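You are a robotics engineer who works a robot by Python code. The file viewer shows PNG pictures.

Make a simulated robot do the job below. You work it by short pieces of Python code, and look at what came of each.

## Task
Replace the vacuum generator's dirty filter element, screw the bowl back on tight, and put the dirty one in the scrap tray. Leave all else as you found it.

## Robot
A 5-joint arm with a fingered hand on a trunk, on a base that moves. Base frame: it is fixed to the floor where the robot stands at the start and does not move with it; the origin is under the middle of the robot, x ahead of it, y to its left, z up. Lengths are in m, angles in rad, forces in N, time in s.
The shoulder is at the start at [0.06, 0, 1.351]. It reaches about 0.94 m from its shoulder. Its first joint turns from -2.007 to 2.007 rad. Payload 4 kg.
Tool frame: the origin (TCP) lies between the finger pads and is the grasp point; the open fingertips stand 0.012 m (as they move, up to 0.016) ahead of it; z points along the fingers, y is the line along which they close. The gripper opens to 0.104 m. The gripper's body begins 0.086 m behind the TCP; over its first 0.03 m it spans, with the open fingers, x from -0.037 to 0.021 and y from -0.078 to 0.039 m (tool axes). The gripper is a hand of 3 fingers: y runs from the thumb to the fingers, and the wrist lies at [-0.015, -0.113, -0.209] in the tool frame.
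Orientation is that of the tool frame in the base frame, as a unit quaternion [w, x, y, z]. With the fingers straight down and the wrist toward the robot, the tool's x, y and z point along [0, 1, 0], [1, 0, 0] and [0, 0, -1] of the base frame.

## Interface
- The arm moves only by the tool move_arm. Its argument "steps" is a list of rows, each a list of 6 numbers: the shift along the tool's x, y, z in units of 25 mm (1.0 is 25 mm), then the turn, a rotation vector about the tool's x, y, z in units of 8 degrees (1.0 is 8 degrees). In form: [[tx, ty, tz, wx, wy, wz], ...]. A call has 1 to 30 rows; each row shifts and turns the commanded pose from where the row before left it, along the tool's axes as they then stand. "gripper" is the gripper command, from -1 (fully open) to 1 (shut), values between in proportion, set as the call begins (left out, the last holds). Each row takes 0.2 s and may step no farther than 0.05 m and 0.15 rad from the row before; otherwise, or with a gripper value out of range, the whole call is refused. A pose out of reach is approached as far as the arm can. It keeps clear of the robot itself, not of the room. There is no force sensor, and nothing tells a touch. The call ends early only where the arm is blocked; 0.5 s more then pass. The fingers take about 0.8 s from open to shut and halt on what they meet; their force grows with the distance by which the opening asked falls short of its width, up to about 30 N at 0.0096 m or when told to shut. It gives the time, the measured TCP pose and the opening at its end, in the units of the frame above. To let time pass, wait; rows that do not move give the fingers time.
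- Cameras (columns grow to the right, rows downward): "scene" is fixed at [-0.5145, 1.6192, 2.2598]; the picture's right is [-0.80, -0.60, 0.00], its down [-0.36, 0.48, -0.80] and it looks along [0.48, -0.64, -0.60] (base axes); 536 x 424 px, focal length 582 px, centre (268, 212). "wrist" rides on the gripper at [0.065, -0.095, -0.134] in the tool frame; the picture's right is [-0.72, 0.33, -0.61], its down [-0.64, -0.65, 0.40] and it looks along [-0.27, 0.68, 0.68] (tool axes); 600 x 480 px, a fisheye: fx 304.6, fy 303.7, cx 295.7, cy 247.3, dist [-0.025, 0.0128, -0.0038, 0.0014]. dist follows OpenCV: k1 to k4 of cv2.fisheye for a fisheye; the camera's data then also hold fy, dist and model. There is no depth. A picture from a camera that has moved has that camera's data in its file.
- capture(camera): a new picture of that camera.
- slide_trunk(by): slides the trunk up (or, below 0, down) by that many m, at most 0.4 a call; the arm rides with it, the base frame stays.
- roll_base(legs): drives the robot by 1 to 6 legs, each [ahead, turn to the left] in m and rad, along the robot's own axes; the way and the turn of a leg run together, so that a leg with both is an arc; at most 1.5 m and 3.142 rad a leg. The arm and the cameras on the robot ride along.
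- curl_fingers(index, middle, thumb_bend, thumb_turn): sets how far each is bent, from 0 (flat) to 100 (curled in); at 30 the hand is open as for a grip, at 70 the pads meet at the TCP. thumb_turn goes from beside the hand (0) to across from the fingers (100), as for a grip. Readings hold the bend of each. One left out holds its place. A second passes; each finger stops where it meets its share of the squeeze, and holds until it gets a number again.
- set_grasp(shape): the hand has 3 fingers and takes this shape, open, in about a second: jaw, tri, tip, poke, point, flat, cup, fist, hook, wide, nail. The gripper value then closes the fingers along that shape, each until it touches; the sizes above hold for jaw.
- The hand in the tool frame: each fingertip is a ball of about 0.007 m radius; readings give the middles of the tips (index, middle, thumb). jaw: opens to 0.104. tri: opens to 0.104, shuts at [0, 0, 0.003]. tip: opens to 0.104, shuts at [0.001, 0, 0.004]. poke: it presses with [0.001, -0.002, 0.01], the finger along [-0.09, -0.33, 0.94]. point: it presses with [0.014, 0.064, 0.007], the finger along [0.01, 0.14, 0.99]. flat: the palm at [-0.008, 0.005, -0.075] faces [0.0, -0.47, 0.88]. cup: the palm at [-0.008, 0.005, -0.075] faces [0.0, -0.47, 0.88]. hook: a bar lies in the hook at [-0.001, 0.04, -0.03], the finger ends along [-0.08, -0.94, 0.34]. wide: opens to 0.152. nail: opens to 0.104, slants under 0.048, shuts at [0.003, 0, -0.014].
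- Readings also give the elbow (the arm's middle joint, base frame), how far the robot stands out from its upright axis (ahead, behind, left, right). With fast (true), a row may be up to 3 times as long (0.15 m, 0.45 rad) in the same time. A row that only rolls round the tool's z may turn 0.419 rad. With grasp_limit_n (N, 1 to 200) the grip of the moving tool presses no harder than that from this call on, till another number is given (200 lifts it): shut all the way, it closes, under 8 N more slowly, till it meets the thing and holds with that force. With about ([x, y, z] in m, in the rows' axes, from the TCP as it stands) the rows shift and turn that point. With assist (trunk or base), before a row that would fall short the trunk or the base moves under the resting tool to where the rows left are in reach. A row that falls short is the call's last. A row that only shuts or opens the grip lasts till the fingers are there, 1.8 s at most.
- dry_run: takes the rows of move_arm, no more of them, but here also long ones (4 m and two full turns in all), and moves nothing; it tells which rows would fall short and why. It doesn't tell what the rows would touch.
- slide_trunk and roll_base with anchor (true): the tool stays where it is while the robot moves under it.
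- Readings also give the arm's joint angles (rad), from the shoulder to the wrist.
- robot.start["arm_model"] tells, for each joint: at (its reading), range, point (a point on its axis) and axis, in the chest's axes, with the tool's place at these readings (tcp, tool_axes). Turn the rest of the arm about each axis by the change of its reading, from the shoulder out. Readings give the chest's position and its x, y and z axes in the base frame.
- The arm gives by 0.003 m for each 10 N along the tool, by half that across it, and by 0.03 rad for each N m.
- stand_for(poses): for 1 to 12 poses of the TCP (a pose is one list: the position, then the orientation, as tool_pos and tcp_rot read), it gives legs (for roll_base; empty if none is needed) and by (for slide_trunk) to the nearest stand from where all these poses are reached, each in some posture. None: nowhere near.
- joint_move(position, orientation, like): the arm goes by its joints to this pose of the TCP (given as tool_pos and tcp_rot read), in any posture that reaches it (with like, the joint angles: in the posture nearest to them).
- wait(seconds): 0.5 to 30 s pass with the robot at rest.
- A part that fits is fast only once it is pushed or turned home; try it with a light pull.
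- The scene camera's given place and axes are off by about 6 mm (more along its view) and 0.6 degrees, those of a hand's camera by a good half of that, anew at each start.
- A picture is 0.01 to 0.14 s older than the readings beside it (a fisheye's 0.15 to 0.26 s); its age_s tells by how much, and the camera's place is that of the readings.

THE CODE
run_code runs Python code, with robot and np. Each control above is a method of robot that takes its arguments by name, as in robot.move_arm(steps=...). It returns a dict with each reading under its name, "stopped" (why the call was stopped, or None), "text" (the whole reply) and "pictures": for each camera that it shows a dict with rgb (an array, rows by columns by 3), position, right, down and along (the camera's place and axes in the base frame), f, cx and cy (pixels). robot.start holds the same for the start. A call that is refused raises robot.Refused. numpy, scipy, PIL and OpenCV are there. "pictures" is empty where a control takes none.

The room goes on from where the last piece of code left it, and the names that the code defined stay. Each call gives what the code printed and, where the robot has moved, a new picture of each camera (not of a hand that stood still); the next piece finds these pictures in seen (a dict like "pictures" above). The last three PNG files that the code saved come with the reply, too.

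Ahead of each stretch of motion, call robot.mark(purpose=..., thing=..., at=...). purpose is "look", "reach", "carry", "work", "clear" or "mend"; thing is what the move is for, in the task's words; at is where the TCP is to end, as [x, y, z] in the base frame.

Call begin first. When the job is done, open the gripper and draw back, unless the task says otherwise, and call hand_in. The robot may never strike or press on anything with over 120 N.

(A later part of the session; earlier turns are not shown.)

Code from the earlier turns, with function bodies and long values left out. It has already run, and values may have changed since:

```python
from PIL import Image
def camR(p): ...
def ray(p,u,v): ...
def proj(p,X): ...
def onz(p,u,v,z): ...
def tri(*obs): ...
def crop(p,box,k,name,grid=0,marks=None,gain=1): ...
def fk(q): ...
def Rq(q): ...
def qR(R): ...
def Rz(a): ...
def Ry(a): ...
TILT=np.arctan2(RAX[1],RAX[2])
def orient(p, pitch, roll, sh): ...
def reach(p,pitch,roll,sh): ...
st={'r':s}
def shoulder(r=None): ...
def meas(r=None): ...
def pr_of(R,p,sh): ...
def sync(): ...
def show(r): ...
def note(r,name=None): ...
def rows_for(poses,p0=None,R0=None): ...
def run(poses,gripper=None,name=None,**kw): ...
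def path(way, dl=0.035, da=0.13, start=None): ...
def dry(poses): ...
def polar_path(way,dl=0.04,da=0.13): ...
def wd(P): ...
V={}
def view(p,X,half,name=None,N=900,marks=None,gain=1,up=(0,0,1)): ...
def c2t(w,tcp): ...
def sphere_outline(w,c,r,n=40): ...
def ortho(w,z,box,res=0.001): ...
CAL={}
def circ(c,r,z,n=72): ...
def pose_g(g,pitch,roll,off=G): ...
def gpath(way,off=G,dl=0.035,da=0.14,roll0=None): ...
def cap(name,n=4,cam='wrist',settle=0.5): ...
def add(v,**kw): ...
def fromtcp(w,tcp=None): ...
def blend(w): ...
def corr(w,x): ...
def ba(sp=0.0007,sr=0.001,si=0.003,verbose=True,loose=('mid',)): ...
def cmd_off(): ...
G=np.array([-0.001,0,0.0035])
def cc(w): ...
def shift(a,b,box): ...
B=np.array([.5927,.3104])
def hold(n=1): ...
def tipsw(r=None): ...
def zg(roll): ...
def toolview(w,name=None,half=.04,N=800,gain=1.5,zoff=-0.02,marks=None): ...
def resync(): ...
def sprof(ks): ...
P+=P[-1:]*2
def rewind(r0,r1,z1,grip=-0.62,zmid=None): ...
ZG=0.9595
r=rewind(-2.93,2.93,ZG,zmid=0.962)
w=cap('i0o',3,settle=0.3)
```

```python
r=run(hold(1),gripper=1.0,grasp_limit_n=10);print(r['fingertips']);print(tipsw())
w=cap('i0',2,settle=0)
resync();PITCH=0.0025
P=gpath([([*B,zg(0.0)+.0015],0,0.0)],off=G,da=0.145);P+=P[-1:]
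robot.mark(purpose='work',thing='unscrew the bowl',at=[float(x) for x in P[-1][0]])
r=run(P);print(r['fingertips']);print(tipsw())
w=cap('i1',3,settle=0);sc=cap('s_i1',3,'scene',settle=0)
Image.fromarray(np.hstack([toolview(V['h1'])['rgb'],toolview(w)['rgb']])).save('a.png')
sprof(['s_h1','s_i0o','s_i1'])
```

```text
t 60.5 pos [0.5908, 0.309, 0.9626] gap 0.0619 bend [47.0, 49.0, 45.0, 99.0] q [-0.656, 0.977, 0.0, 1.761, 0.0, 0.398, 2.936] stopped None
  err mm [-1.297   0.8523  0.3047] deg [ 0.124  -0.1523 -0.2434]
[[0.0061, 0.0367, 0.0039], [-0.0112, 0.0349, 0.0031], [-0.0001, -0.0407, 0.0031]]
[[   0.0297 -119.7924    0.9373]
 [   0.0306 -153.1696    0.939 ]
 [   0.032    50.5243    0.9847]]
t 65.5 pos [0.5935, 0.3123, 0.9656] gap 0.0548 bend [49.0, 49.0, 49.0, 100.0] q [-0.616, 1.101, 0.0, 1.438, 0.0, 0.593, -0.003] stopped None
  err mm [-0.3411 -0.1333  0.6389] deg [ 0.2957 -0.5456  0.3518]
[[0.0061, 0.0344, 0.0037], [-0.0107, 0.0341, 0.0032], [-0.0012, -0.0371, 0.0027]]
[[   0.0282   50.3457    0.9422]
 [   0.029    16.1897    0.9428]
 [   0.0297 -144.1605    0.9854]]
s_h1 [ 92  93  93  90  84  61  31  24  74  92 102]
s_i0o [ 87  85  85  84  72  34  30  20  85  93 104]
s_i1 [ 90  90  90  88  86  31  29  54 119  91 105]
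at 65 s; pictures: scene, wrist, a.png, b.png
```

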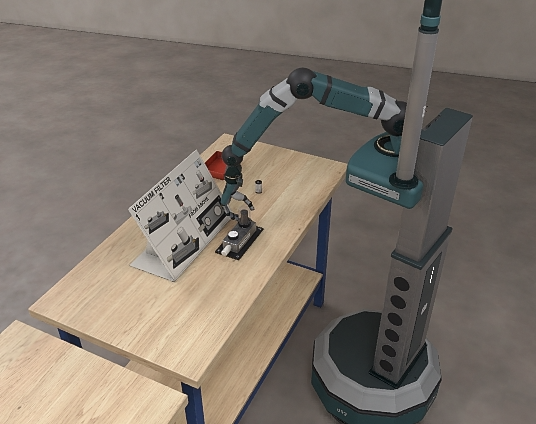

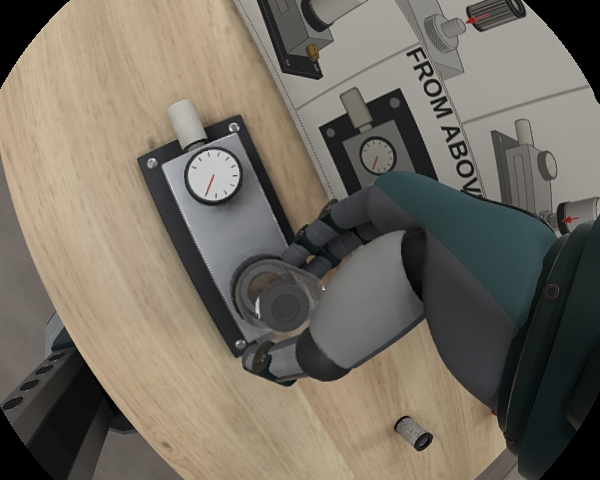

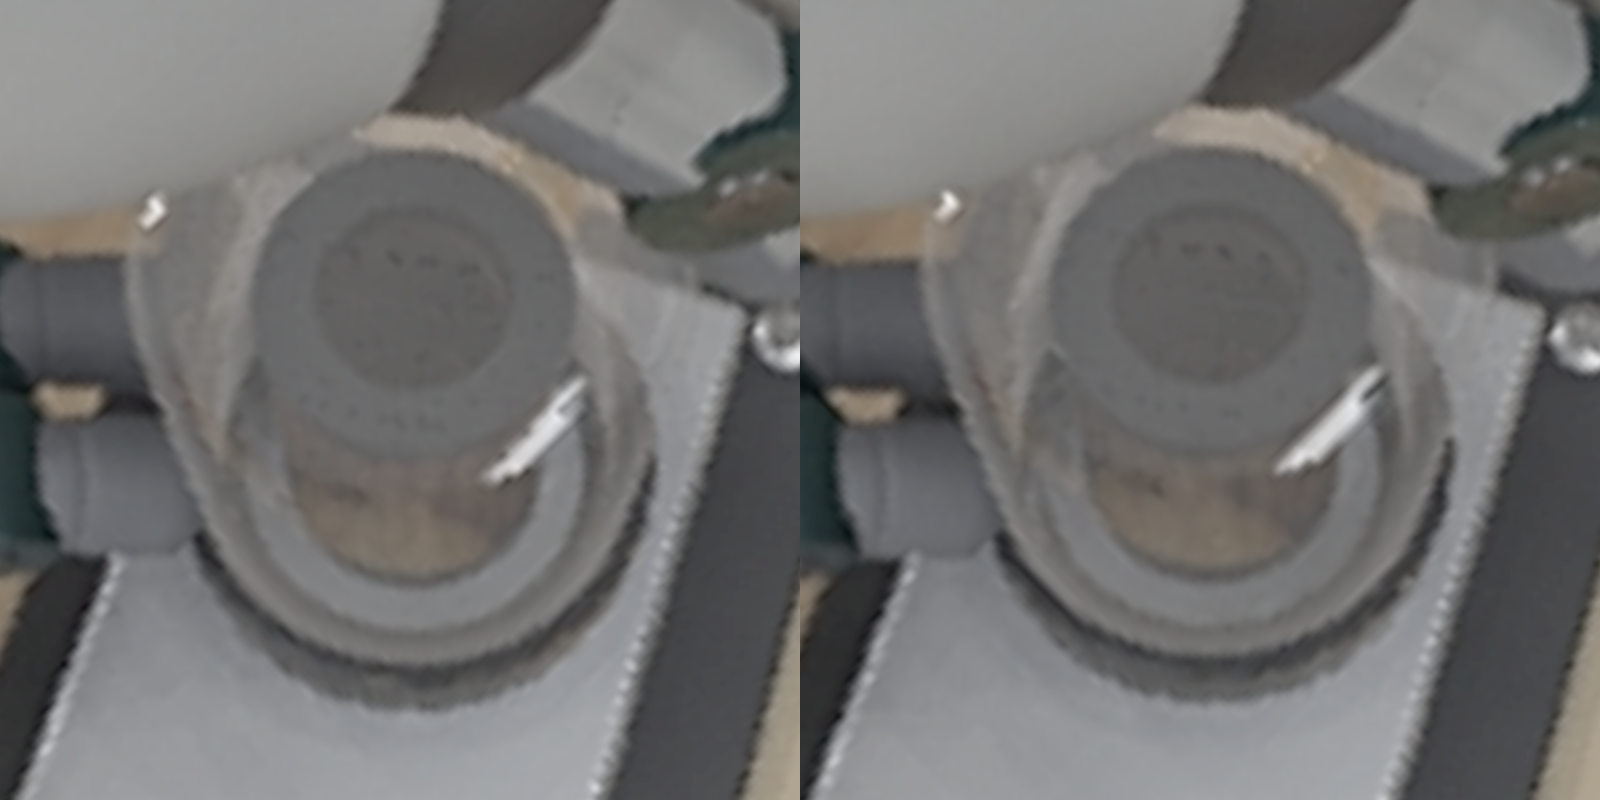

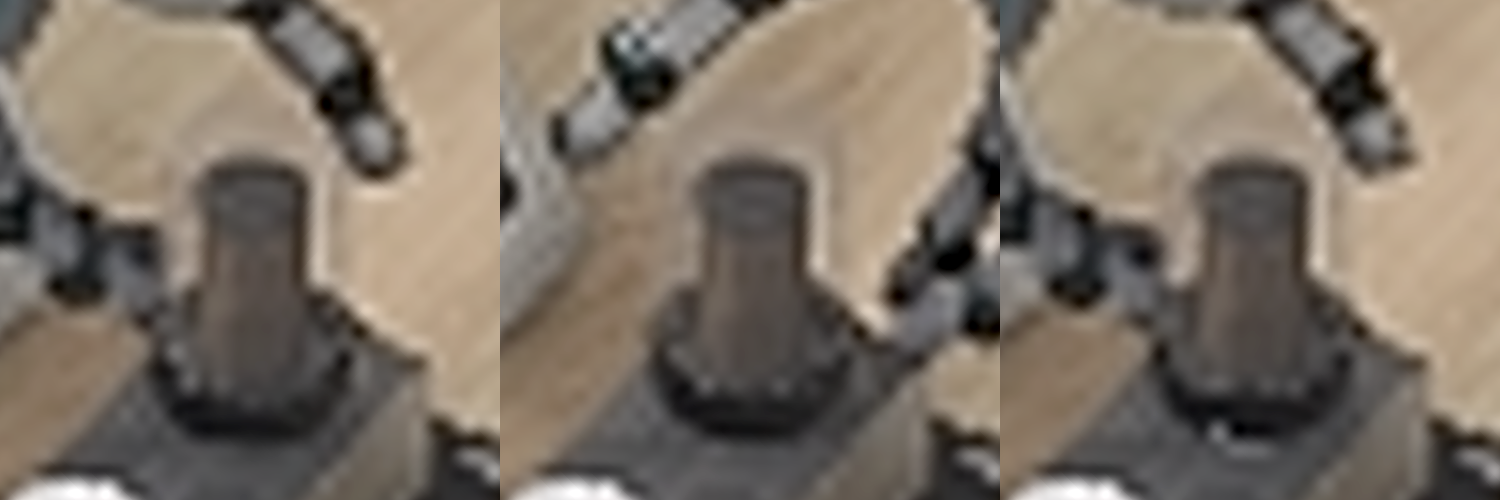

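```python
P=gpath([([*B,zg(-2.6)+.002],0,-2.6),([*B,zg(-2.93)+.0045],0,-2.93)],off=G,da=0.145);P+=P[-1:]*2
robot.mark(purpose='work',thing='unscrew the bowl',at=[float(x) for x in P[-1][0]])
r=run(P);print(r['fingertips']);print(tipsw())
w=cap('i3',3,settle=0);sc=cap('s_i3',3,'scene',settle=0)
Image.fromarray(np.hstack([toolview(V['h3'])['rgb'],toolview(w)['rgb']])).save('a.png')
sprof(['s_h3','s_i1','s_i3'])
```

```text
t 70.6 pos [0.5919, 0.309, 0.9682] gap 0.0544 bend [49.0, 49.0, 49.0, 100.0] q [-0.686, 0.974, 0.0, 1.737, 0.0, 0.436, -2.934] stopped None
  err mm [ 0.6149  0.4533 -0.9269] deg [-0.2569  0.2776  0.1332]
[[0.0061, 0.0344, 0.0037], [-0.0107, 0.0341, 0.0032], [0.0, -0.0351, 0.0029]]
[[   0.0277 -137.9261    0.9447]
 [   0.0285 -172.674     0.9453]
 [   0.0286   25.6856    0.9868]]
s_h3 [ 85  86  86  84  68  36  28  19  84  95 104]
s_i1 [ 90  90  90  88  86  31  29  54 119  91 105]
s_i3 [ 87  89  86  88  87  24  18 111 106  89 107]
at 71 s; pictures: scene, wrist, a.png, b.png
```

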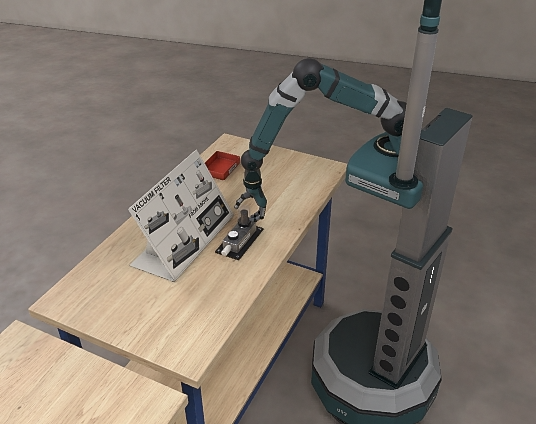

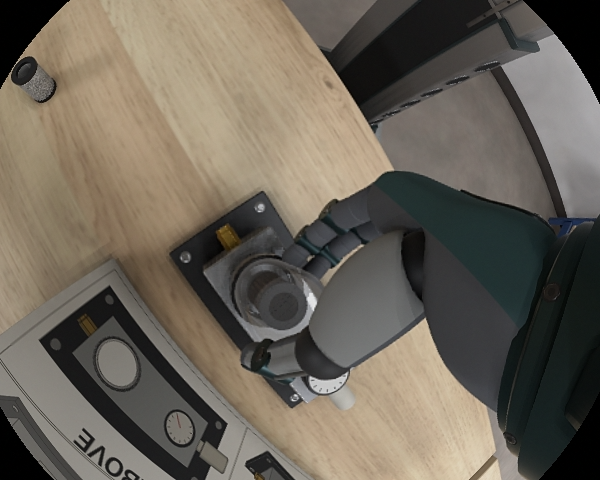

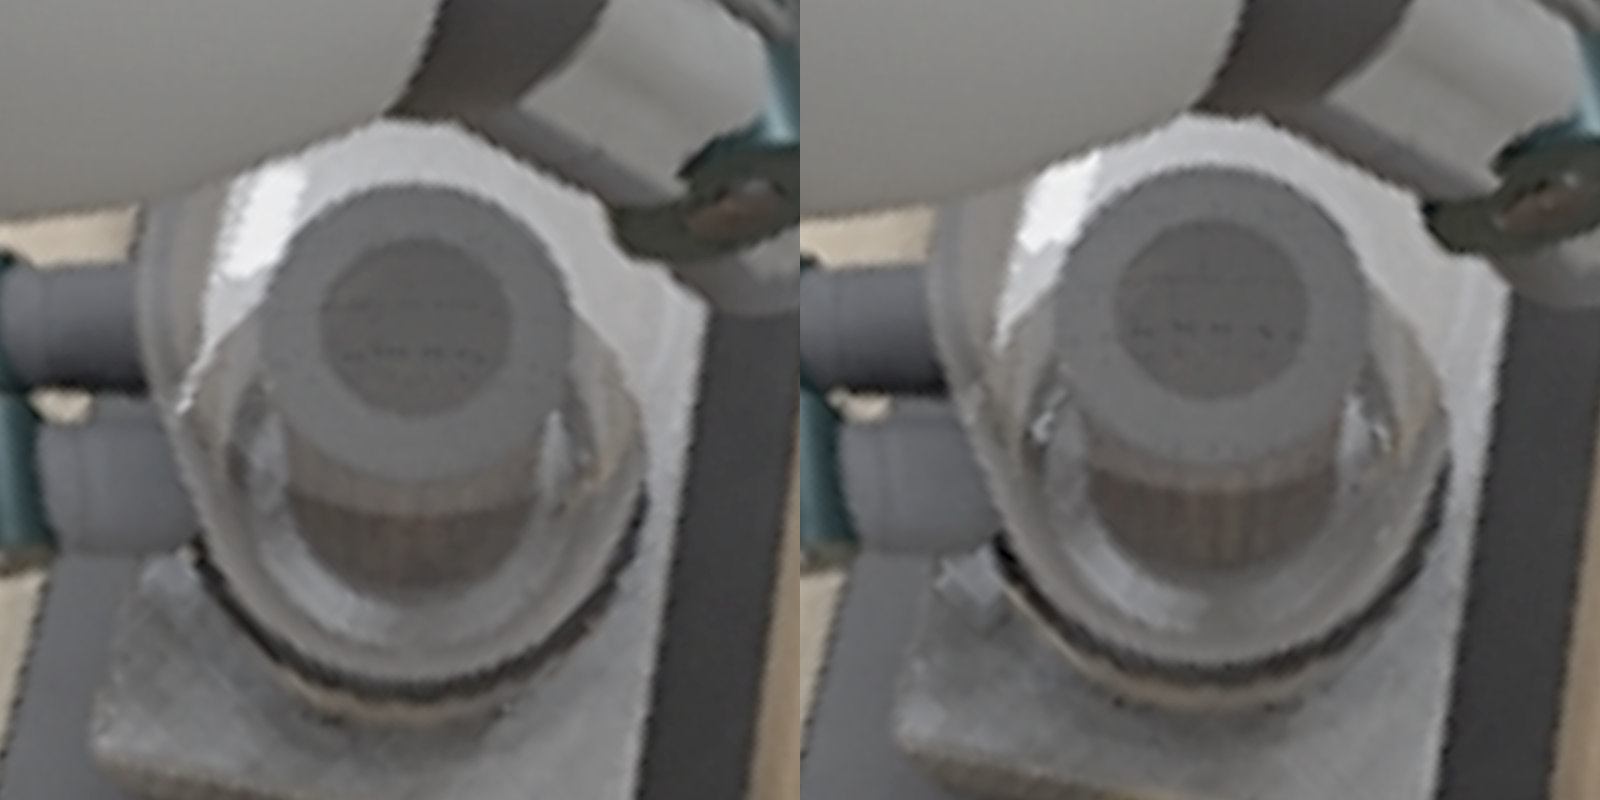

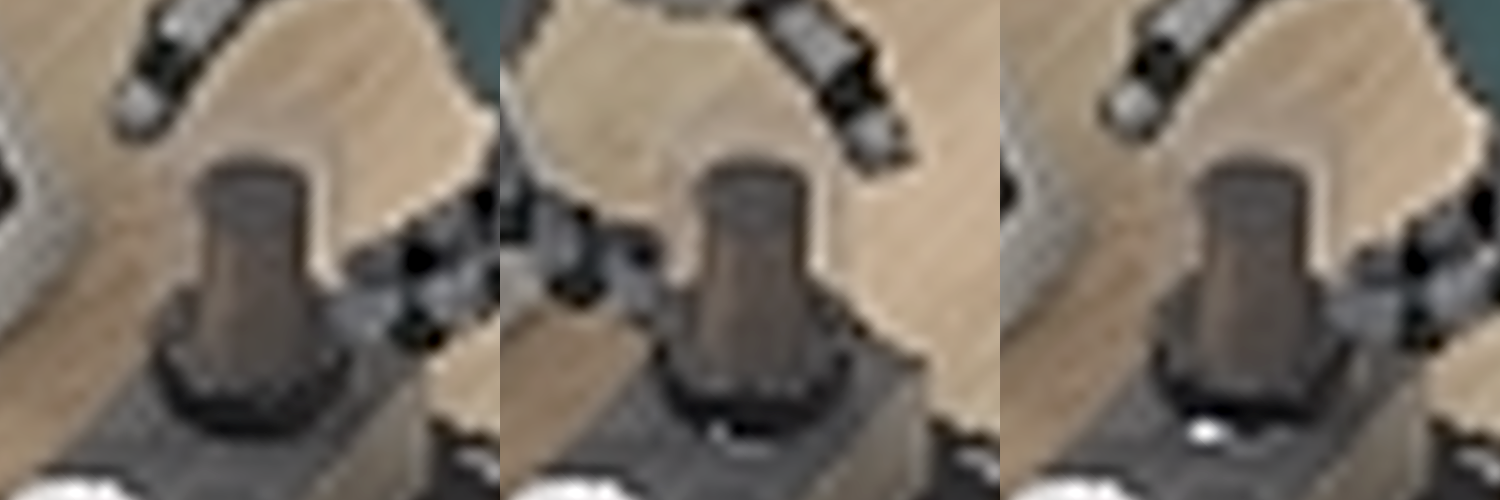

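```python
z_=(st['p']+st['R']@G)[2]
P=[pose_g([*B,z_+d],0,-2.93,G) for d in (.002,.004,.004,.004)]
robot.mark(purpose='work',thing='try whether the bowl is free',at=[float(x) for x in P[-1][0]])
r=run(P);print(r['fingertips']);print(tipsw())
w=cap('i4',3,settle=0.3);sc=cap('s_i4',3,'scene',settle=0)
Image.fromarray(np.hstack([toolview(V['i3'])['rgb'],toolview(w)['rgb']])).save('a.png')
sprof(['s_i3','s_i4'])
```

```text
t 71.8 pos [0.591, 0.3082, 0.9751] gap 0.0518 bend [50.0, 51.0, 50.0, 100.0] q [-0.688, 0.956, 0.0, 1.752, 0.0, 0.433, -2.934] stopped None
  err mm [-0.2832 -0.3482  1.9731] deg [-0.0607 -0.0967  0.1309]
[[0.0059, 0.0336, 0.0039], [-0.0099, 0.0332, 0.0034], [-0.0006, -0.0341, 0.0021]]
[[   0.0279 -137.9151    0.9518]
 [   0.0283 -170.5409    0.9524]
 [   0.026    26.1174    0.994 ]]
s_i3 [ 87  89  86  88  87  24  18 111 106  89 107]
s_i4 [ 85  88  85  87  85  24  18 109 105  88 106]
at 72 s; pictures: scene, wrist, a.png, b.png
```

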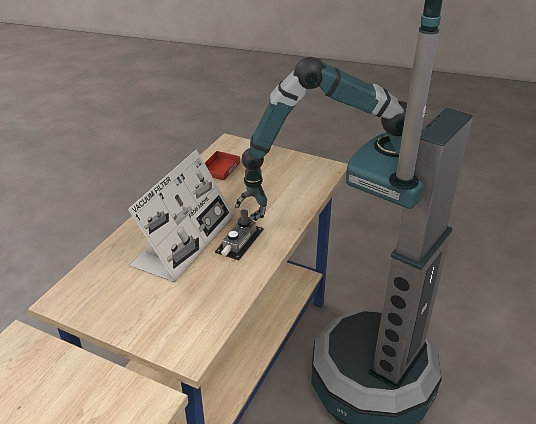

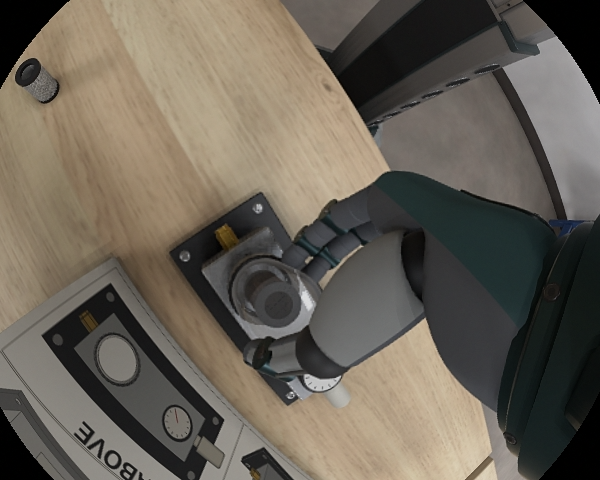

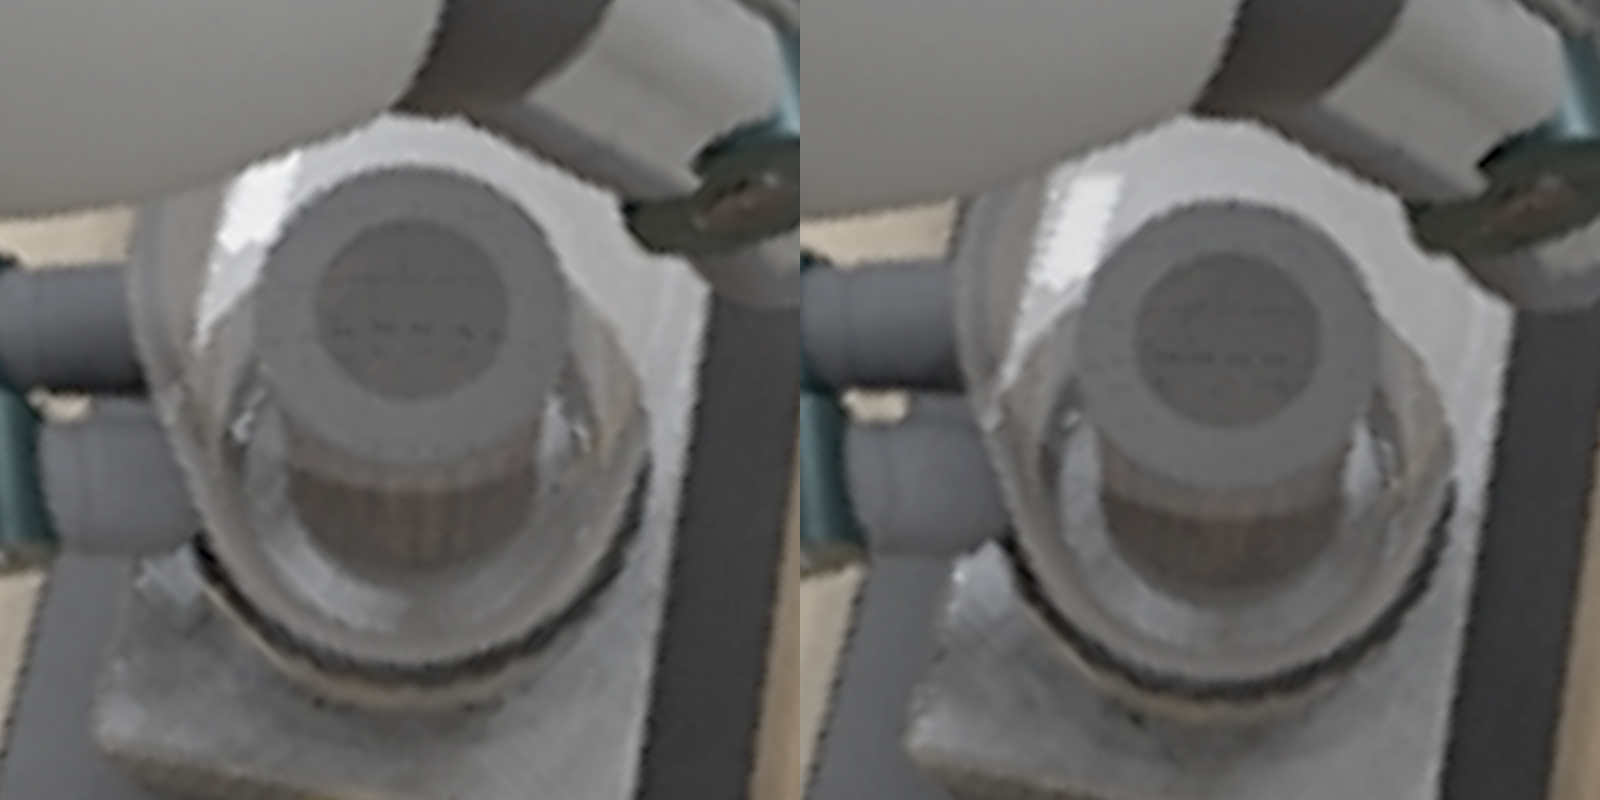

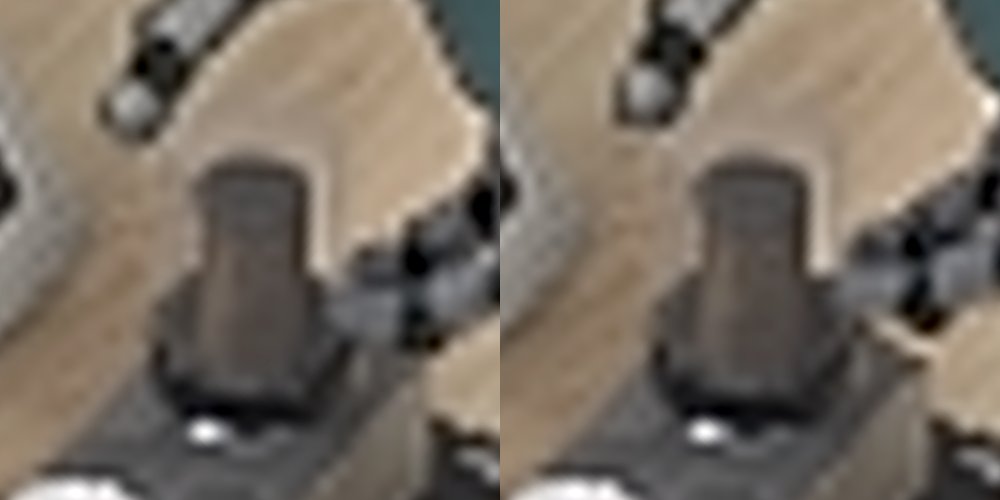

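```python
resync();ZG=0.9630
robot.mark(purpose='reach',thing='bowl, for the next turn',at=[float(x) for x in pose_g([*B,ZG],0,2.93,G)[0]])
r=rewind(-2.93,2.93,ZG,zmid=0.966)
w=cap('j0o',2,settle=0);sc=cap('s_j0o',3,'scene',settle=0)
r=run(hold(1),gripper=1.0,grasp_limit_n=8);print(r['fingertips']);print(tipsw())
resync();PITCH=0.003
P=gpath([([*B,zg(1.3)],0,1.3)],off=G,da=0.145);P+=P[-1:]
robot.mark(purpose='work',thing='unscrew the bowl',at=[float(x) for x in P[-1][0]])
r=run(P);print(r['fingertips']);print(tipsw())
w=cap('j1',3,settle=0);sc=cap('s_j1',3,'scene',settle=0)
Image.fromarray(np.hstack([toolview(V['j0o'])['rgb'],toolview(w)['rgb']])).save('a.png')
sprof(['s_i4','s_j0o','s_j1'])
```

```text
t 79.0 pos [0.5959, 0.3122, 0.9672] gap 0.0844 bend [38.0, 38.0, 38.0, 99.0] q [-0.574, 1.058, 0.0, 1.532, 0.0, 0.55, 0.819] stopped None
  err mm [ 0.9163  1.3299 -0.1437] deg [-0.0348  0.056  -0.1825]
t 82.7 pos [0.5924, 0.3094, 0.9667] gap 0.0844 bend [38.0, 38.0, 38.0, 99.0] q [-0.66, 0.97, 0.0, 1.765, 0.0, 0.4, 2.932] stopped None
  err mm [0.3008 1.2529 0.9047] deg [ 0.2313 -0.3854  0.2736]
t 84.6 pos [0.5928, 0.3089, 0.9662] gap 0.0563 bend [48.0, 48.0, 48.0, 100.0] q [-0.658, 0.972, 0.0, 1.761, 0.0, 0.405, 2.93] stopped None
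  err mm [0.7008 0.7529 0.4047] deg [ 0.1273 -0.0382  0.1128]
[[0.0067, 0.0358, 0.0032], [-0.0108, 0.0351, 0.0038], [0.0003, -0.0375, 0.0027]]
[[   0.0288 -114.6366    0.942 ]
 [   0.0285 -150.2778    0.942 ]
 [   0.0305   47.2184    0.9867]]
t 87.4 pos [0.5948, 0.3106, 0.968] gap 0.0552 bend [48.0, 48.0, 49.0, 100.0] q [-0.567, 1.023, 0.0, 1.62, 0.0, 0.497, 1.297] stopped None
  err mm [-0.1343  0.8666  1.4265] deg [ 0.0315 -0.0037  0.047 ]
[[0.0066, 0.0352, 0.003], [-0.0118, 0.0353, 0.0046], [0.0, -0.0346, 0.0034]]
[[  0.0289 -25.5555   0.9444]
 [  0.0287 -62.8334   0.9431]
 [  0.0283 134.9089   0.9861]]
s_i4 [ 85  88  85  87  85  24  18 109 105  88 106]
s_j0o [ 89  87  84  87  86  24  19 110 106  89 107]
s_j1 [ 84  86  87  76  62  31  29 202 109  84 100]
at 87 s; pictures: scene, wrist, a.png, b.png
```

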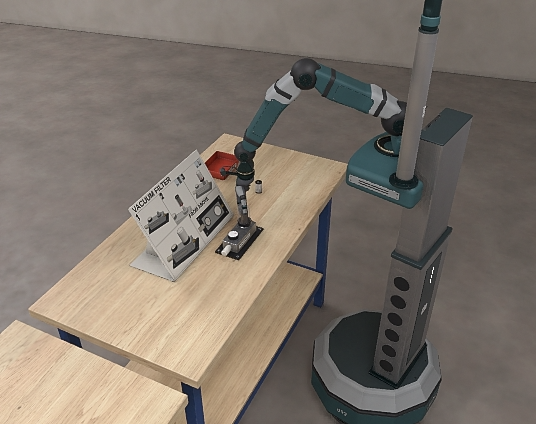

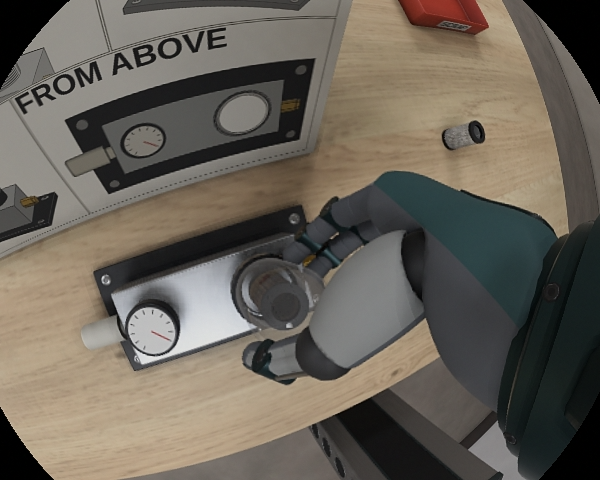

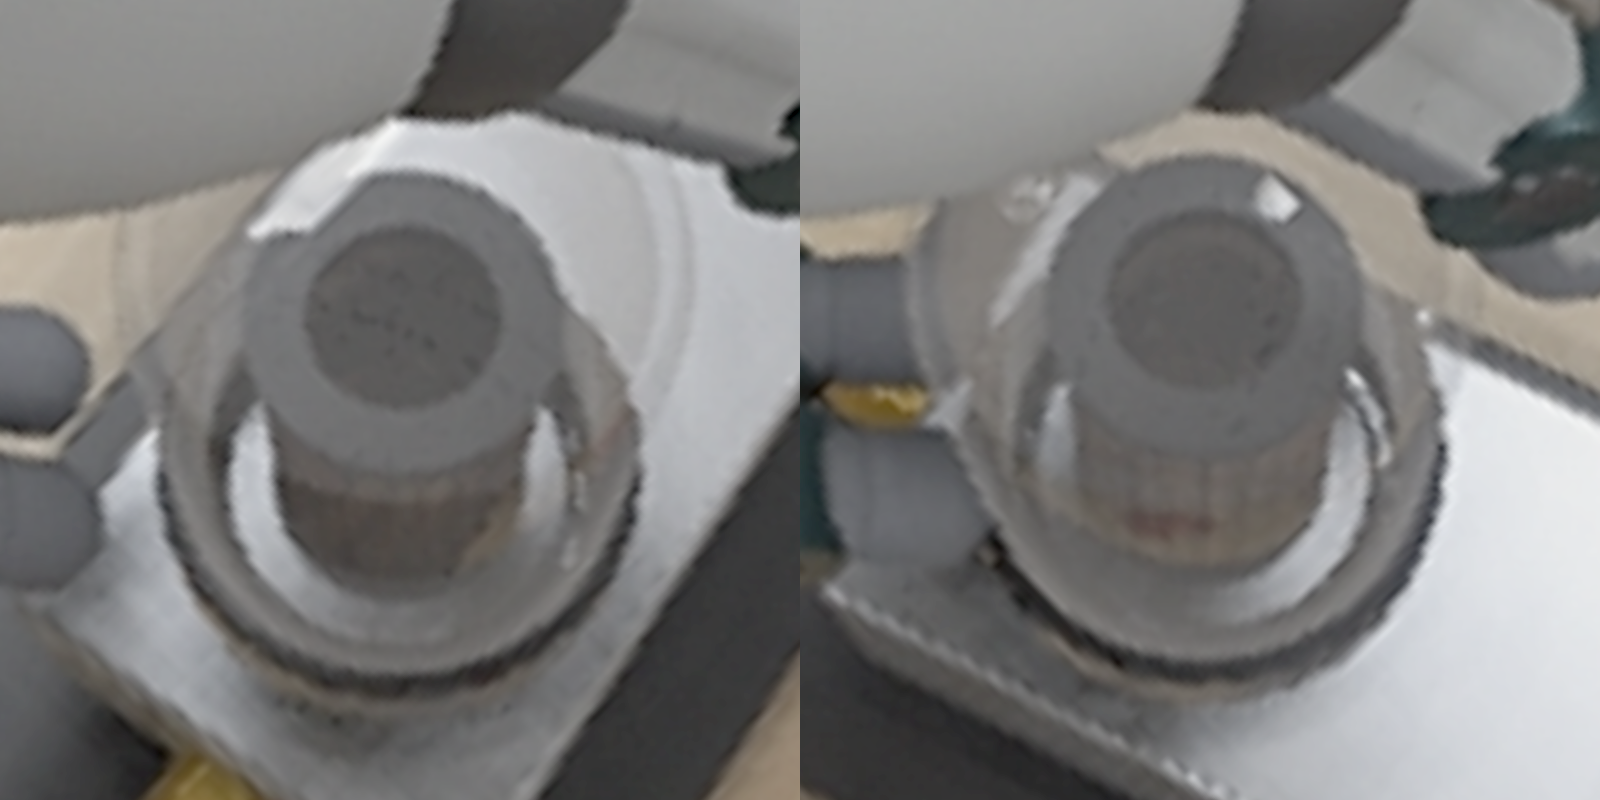

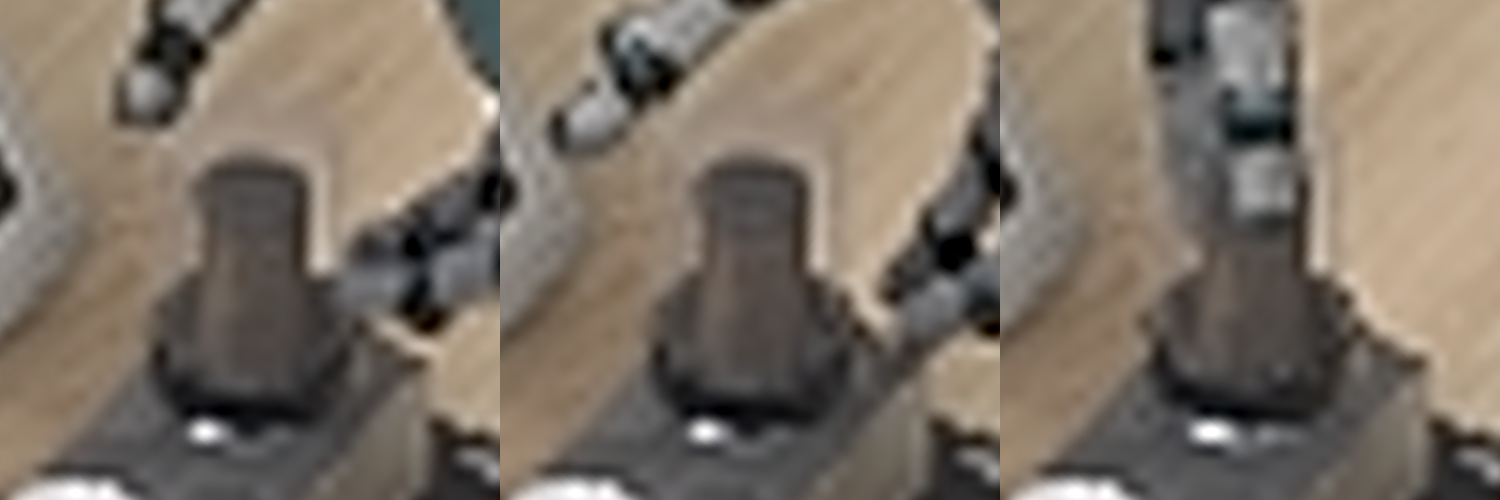

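```python
resync()
P=gpath([([*B,0.9635],0,0.0)],off=G,da=0.145);P+=P[-1:]
robot.mark(purpose='work',thing='unscrew the bowl',at=[float(x) for x in P[-1][0]])
r=run(P,grasp_limit_n=5);print(r['fingertips']);print(tipsw())
w=cap('j2',2,settle=0);sc=cap('s_j2',3,'scene',settle=0)
resync()
P=hold(2)+gpath([([*B,0.970],TILT,0.0)],off=G,da=0.11);P+=P[-1:]*2
robot.mark(purpose='reach',thing='bowl, to lift it off',at=[float(x) for x in P[-1][0]])
r=run(P,gripper=-0.62);print(tipsw())
w=cap('k0',3,settle=0.3);sc=cap('s_k0',3,'scene',settle=0)
Image.fromarray(np.hstack([toolview(V['j2'])['rgb'],view(cc(w),[*B,.95],.06,gain=1.4,N=800)['rgb']])).save('a.png')
sprof(['s_j0o','s_j2','s_k0'])
```

```text
t 89.8 pos [0.5947, 0.3123, 0.9661] gap 0.055 bend [48.0, 49.0, 50.0, 100.0] q [-0.618, 1.1, 0.0, 1.435, 0.0, 0.599, 0.003] stopped None
  err mm [ 0.8606 -0.1343 -0.1953] deg [ 0.281  -0.416  -0.1489]
[[0.0059, 0.035, 0.0045], [-0.0114, 0.0349, 0.0047], [0.0, -0.0362, 0.002]]
[[   0.0289   47.7889    0.9417]
 [   0.0301   13.7367    0.9416]
 [   0.0276 -145.6383    0.986 ]]
t 92.8 pos [0.5905, 0.3097, 0.9731] gap 0.0818 bend [38.0, 38.0, 39.0, 99.0] q [-0.616, 0.935, 0.0, 2.007, 0.0, -0.45, 0.002] stopped None
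  err mm [-1.6214 -1.5156 -0.4   ] deg [ 0.2036 -0.1052 -0.1212]
[[   0.0474   42.8673    0.9697]
 [   0.0482   23.2512    0.9695]
 [   0.0522 -144.3313    0.9713]]
s_j0o [ 89  87  84  87  86  24  19 110 106  89 107]
s_j2 [ 89  91  90  93  81  25  18 127 107  89 106]
s_k0 [ 90  91  88  90  91  26  19 112 107  89 107]
at 93 s; pictures: scene, wrist, a.png, b.png
```

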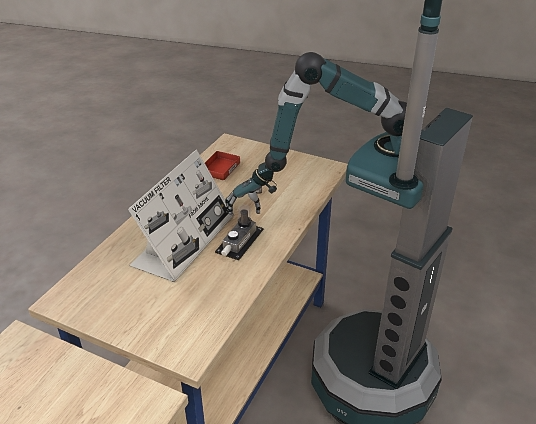

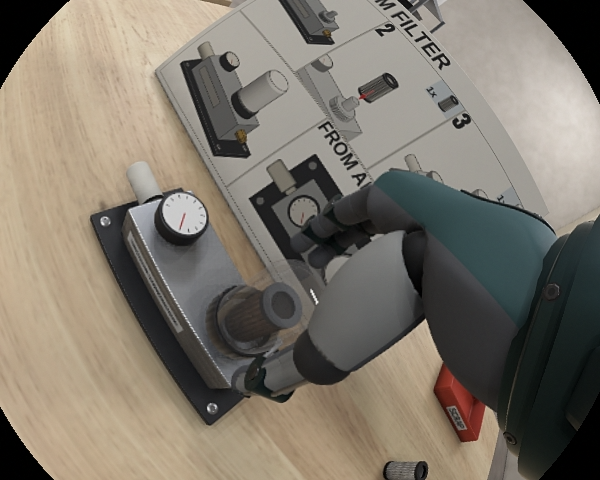

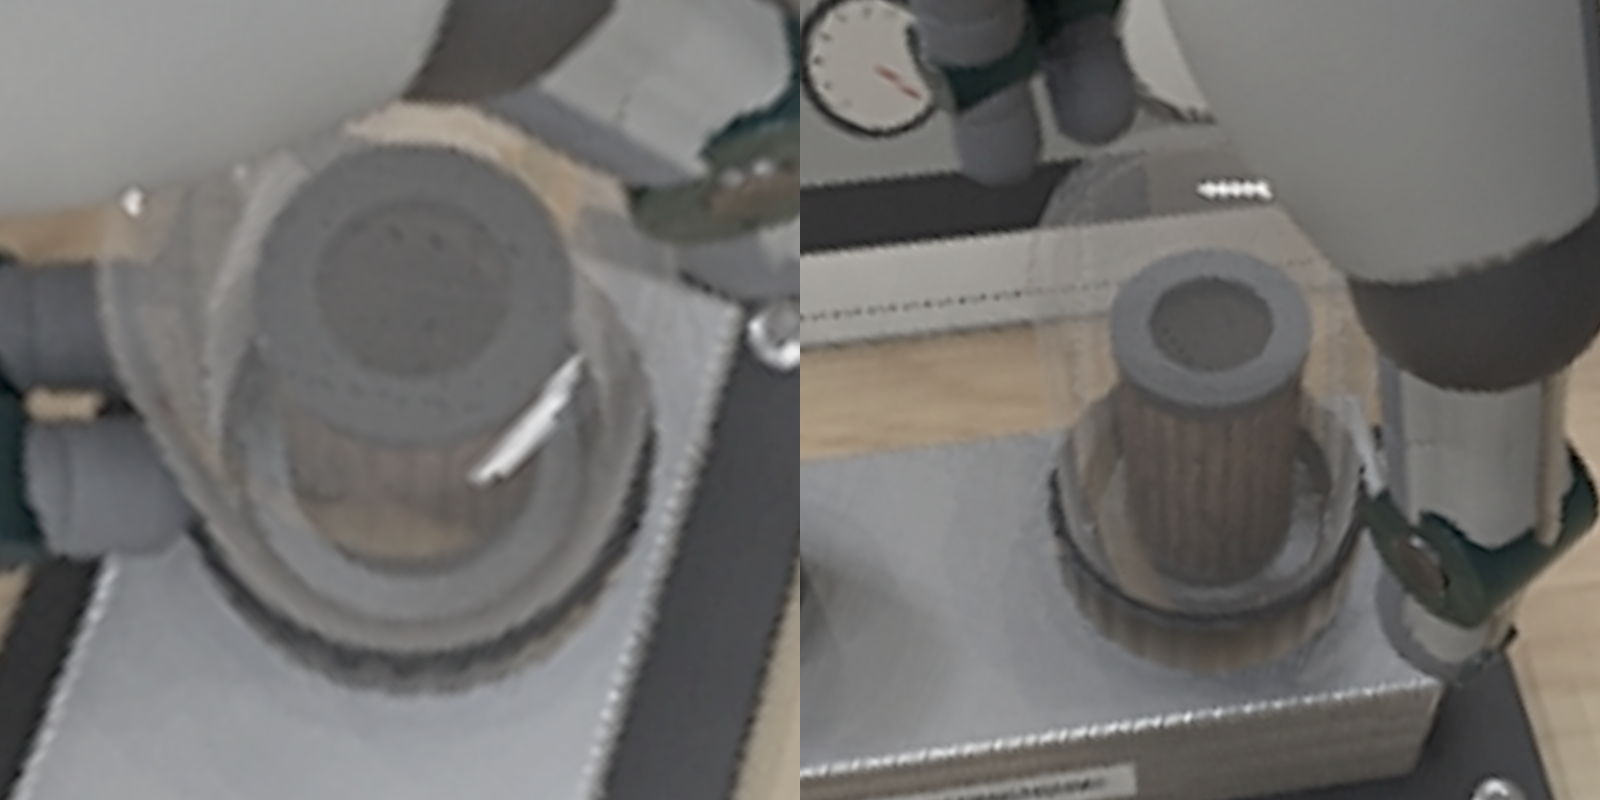

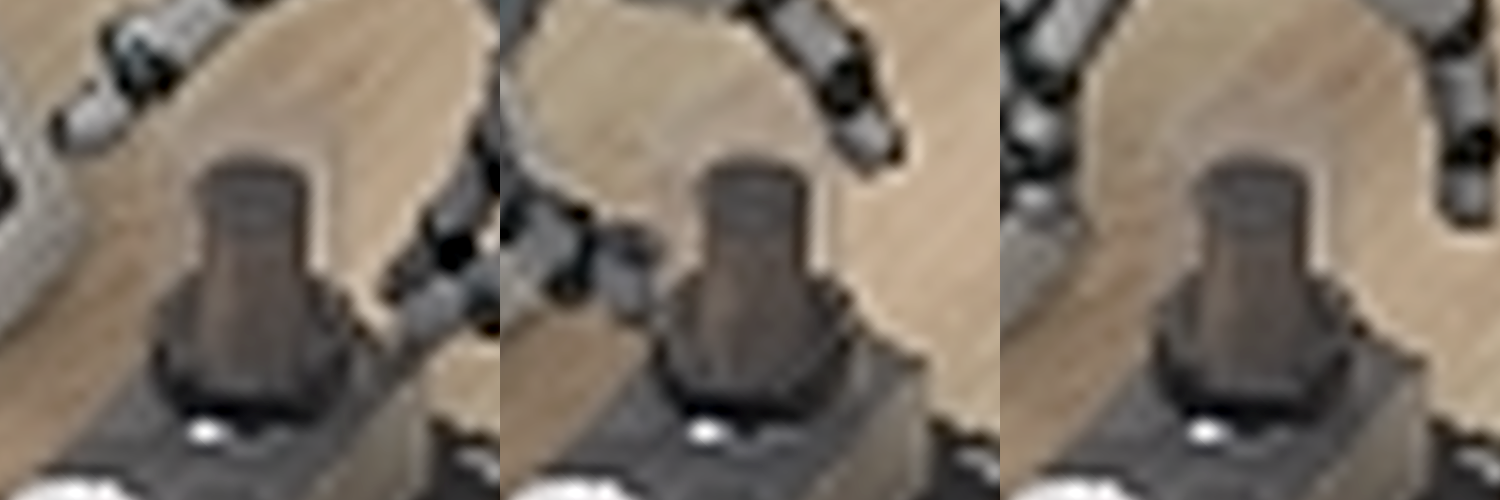

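```python
resync()
pp=pose_g([*B,0.970],TILT,0,G)
r=run([pp],gripper=1.0,grasp_limit_n=12)
r=run([pp]*4);print(r['fingertips']);print(tipsw())
w=cap('k1',3,settle=0.3)
resync()
P=[pose_g([*B,0.970+d],TILT,0,G) for d in (.003,.007,.012,.012)]
robot.mark(purpose='carry',thing='bowl',at=[0.57,0.16,0.92])
r=run(P);print(r['fingertips']);print(tipsw())
w=cap('k2',3,settle=0.3);sc=cap('s_k2',3,'scene',settle=0)
def tview(w,name=None,half=.06,N=800,gain=1.5,c=(0,0,.015),marks=None):
    t=dict(CAL['tc']);t['rgb']=w['rgb']
    return view(t,np.array(c),half,name,N=N,gain=gain,up=(0,0,-1),marks=marks)
Image.fromarray(np.hstack([tview(V['k1'])['rgb'],tview(w)['rgb']])).save('a.png')
sprof(['s_k0','s_k2'])
```

```text
t 94.9 pos [0.5907, 0.3099, 0.9735] gap 0.0409 bend [56.0, 56.0, 53.0, 100.0] q [-0.616, 0.935, 0.0, 2.005, 0.0, -0.447, 0.002] stopped None
  err mm [-1.4218 -1.3159  0.    ] deg [ 0.1018 -0.0526 -0.0914]
t 95.9 pos [0.5906, 0.3101, 0.9735] gap 0.0391 bend [57.0, 56.0, 54.0, 100.0] q [-0.616, 0.935, 0.0, 2.005, 0.0, -0.447, 0.002] stopped None
  err mm [-1.5218 -1.1159  0.    ] deg [ 0.1018 -0.0526 -0.0914]
[[0.0072, 0.0252, 0.0038], [-0.0111, 0.0247, 0.0042], [-0.0003, -0.0298, 0.0026]]
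[[   0.0247   54.5386    0.9698]
 [   0.025    11.2927    0.9693]
 [   0.0317 -145.9791    0.9708]]
t 96.8 pos [0.5925, 0.3122, 0.9866] gap 0.039 bend [57.0, 56.0, 55.0, 100.0] q [-0.616, 0.901, 0.0, 2.021, 0.0, -0.428, 0.002] stopped None
  err mm [0.3782 0.9841 1.1   ] deg [ 0.1018 -0.0526 -0.0941]
[[0.0072, 0.0252, 0.0038], [-0.0111, 0.0247, 0.0042], [-0.0003, -0.0298, 0.0026]]
[[   0.0275   53.8532    0.9829]
 [   0.0273   14.837     0.9824]
 [   0.0289 -147.3202    0.9839]]
s_k0 [ 90  91  88  90  91  26  19 112 107  89 107]
s_k2 [ 80  63  37  34  28 207 230 243 102  90 106]
at 97 s; pictures: scene, wrist, a.png, b.png
```

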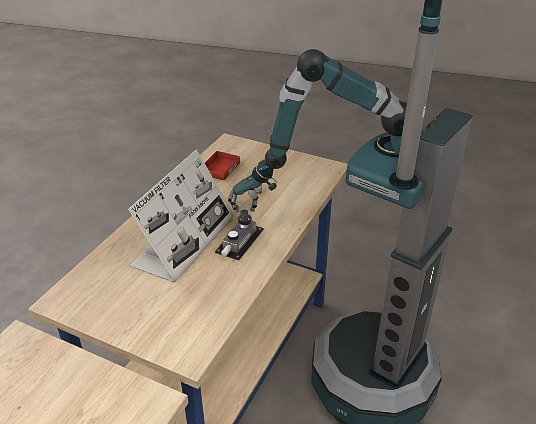

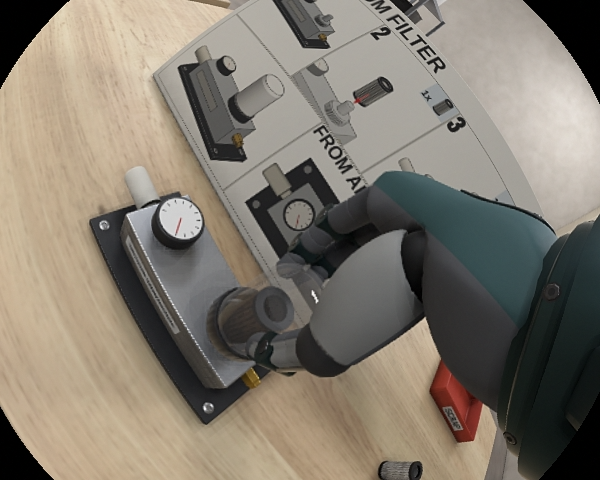

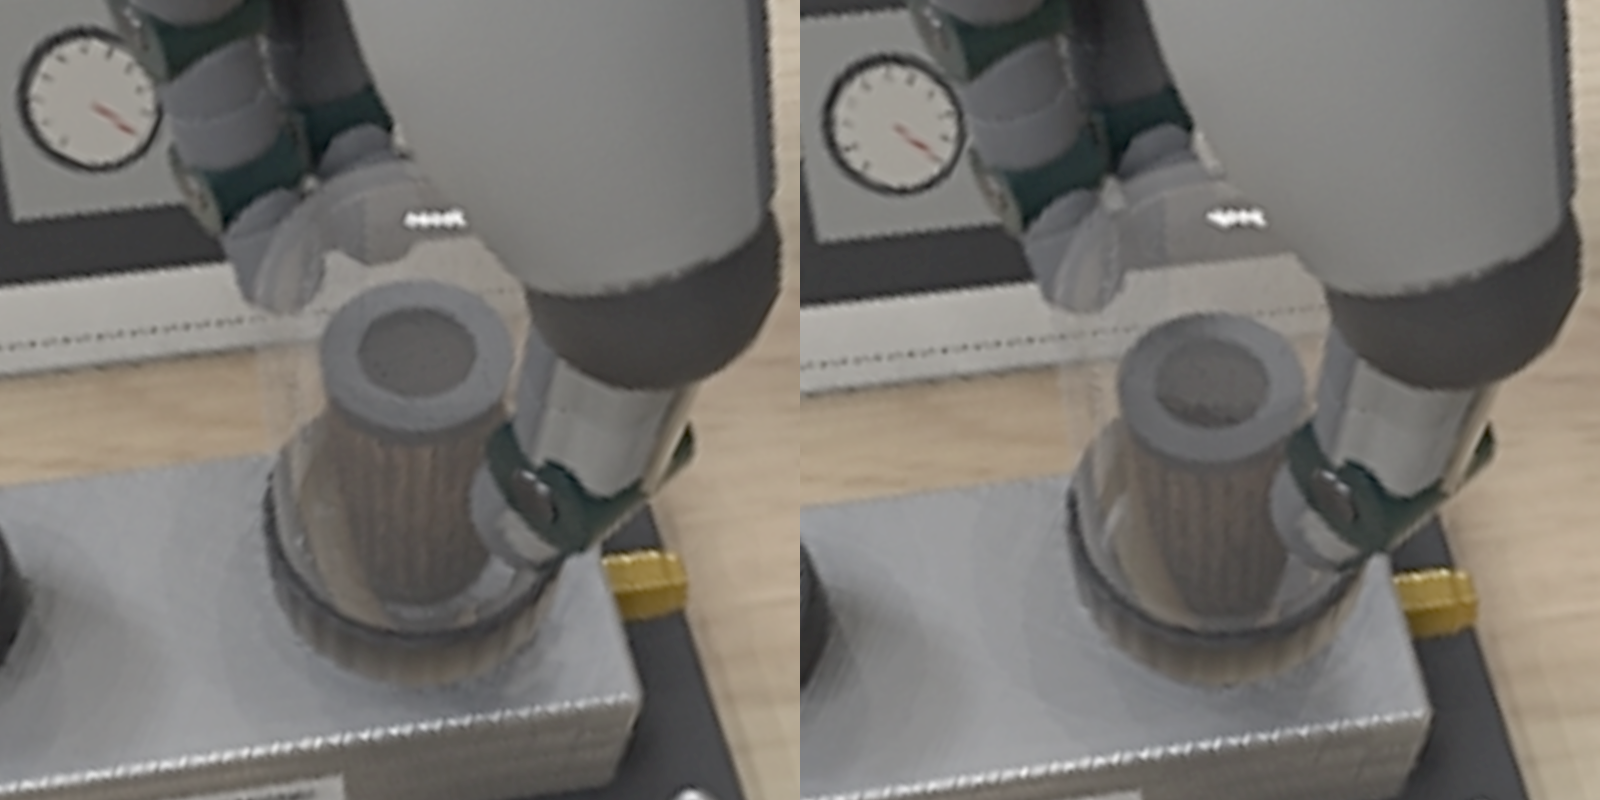

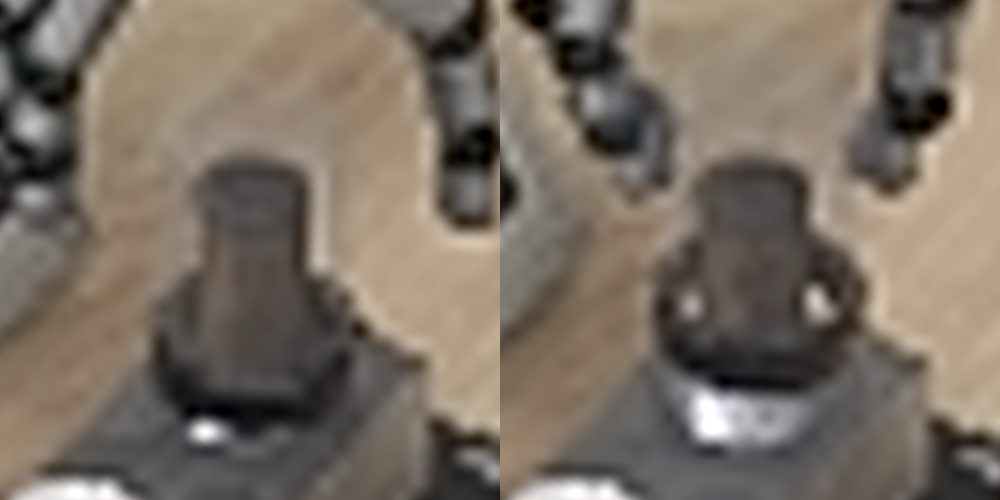

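```python
def tcirc(x,y,r,z,n=72): return circ((x,y),r,z,n)
mk=np.vstack([tcirc(-.001,-.001,.0257,.0035+.054),tcirc(-.001,-.001,.0257,.0035+.041),tcirc(-.001,-.001,.0225,.0035-.016)])
tview(V['k2'],'a.png',half=.05,N=1000,marks=mk)
c=cc(V['k1'])
mk=np.vstack([circ(B,.0138,.9673),circ(B,.008,.9673),circ(B,.0135,.920),circ(B,.0257,.916),circ(B,.0257,.929)])
view(c,[*B,.945],.05,'b.png',marks=mk,gain=1.5,N=1000)
```

```text
at 97 s; pictures: a.png, b.png
```

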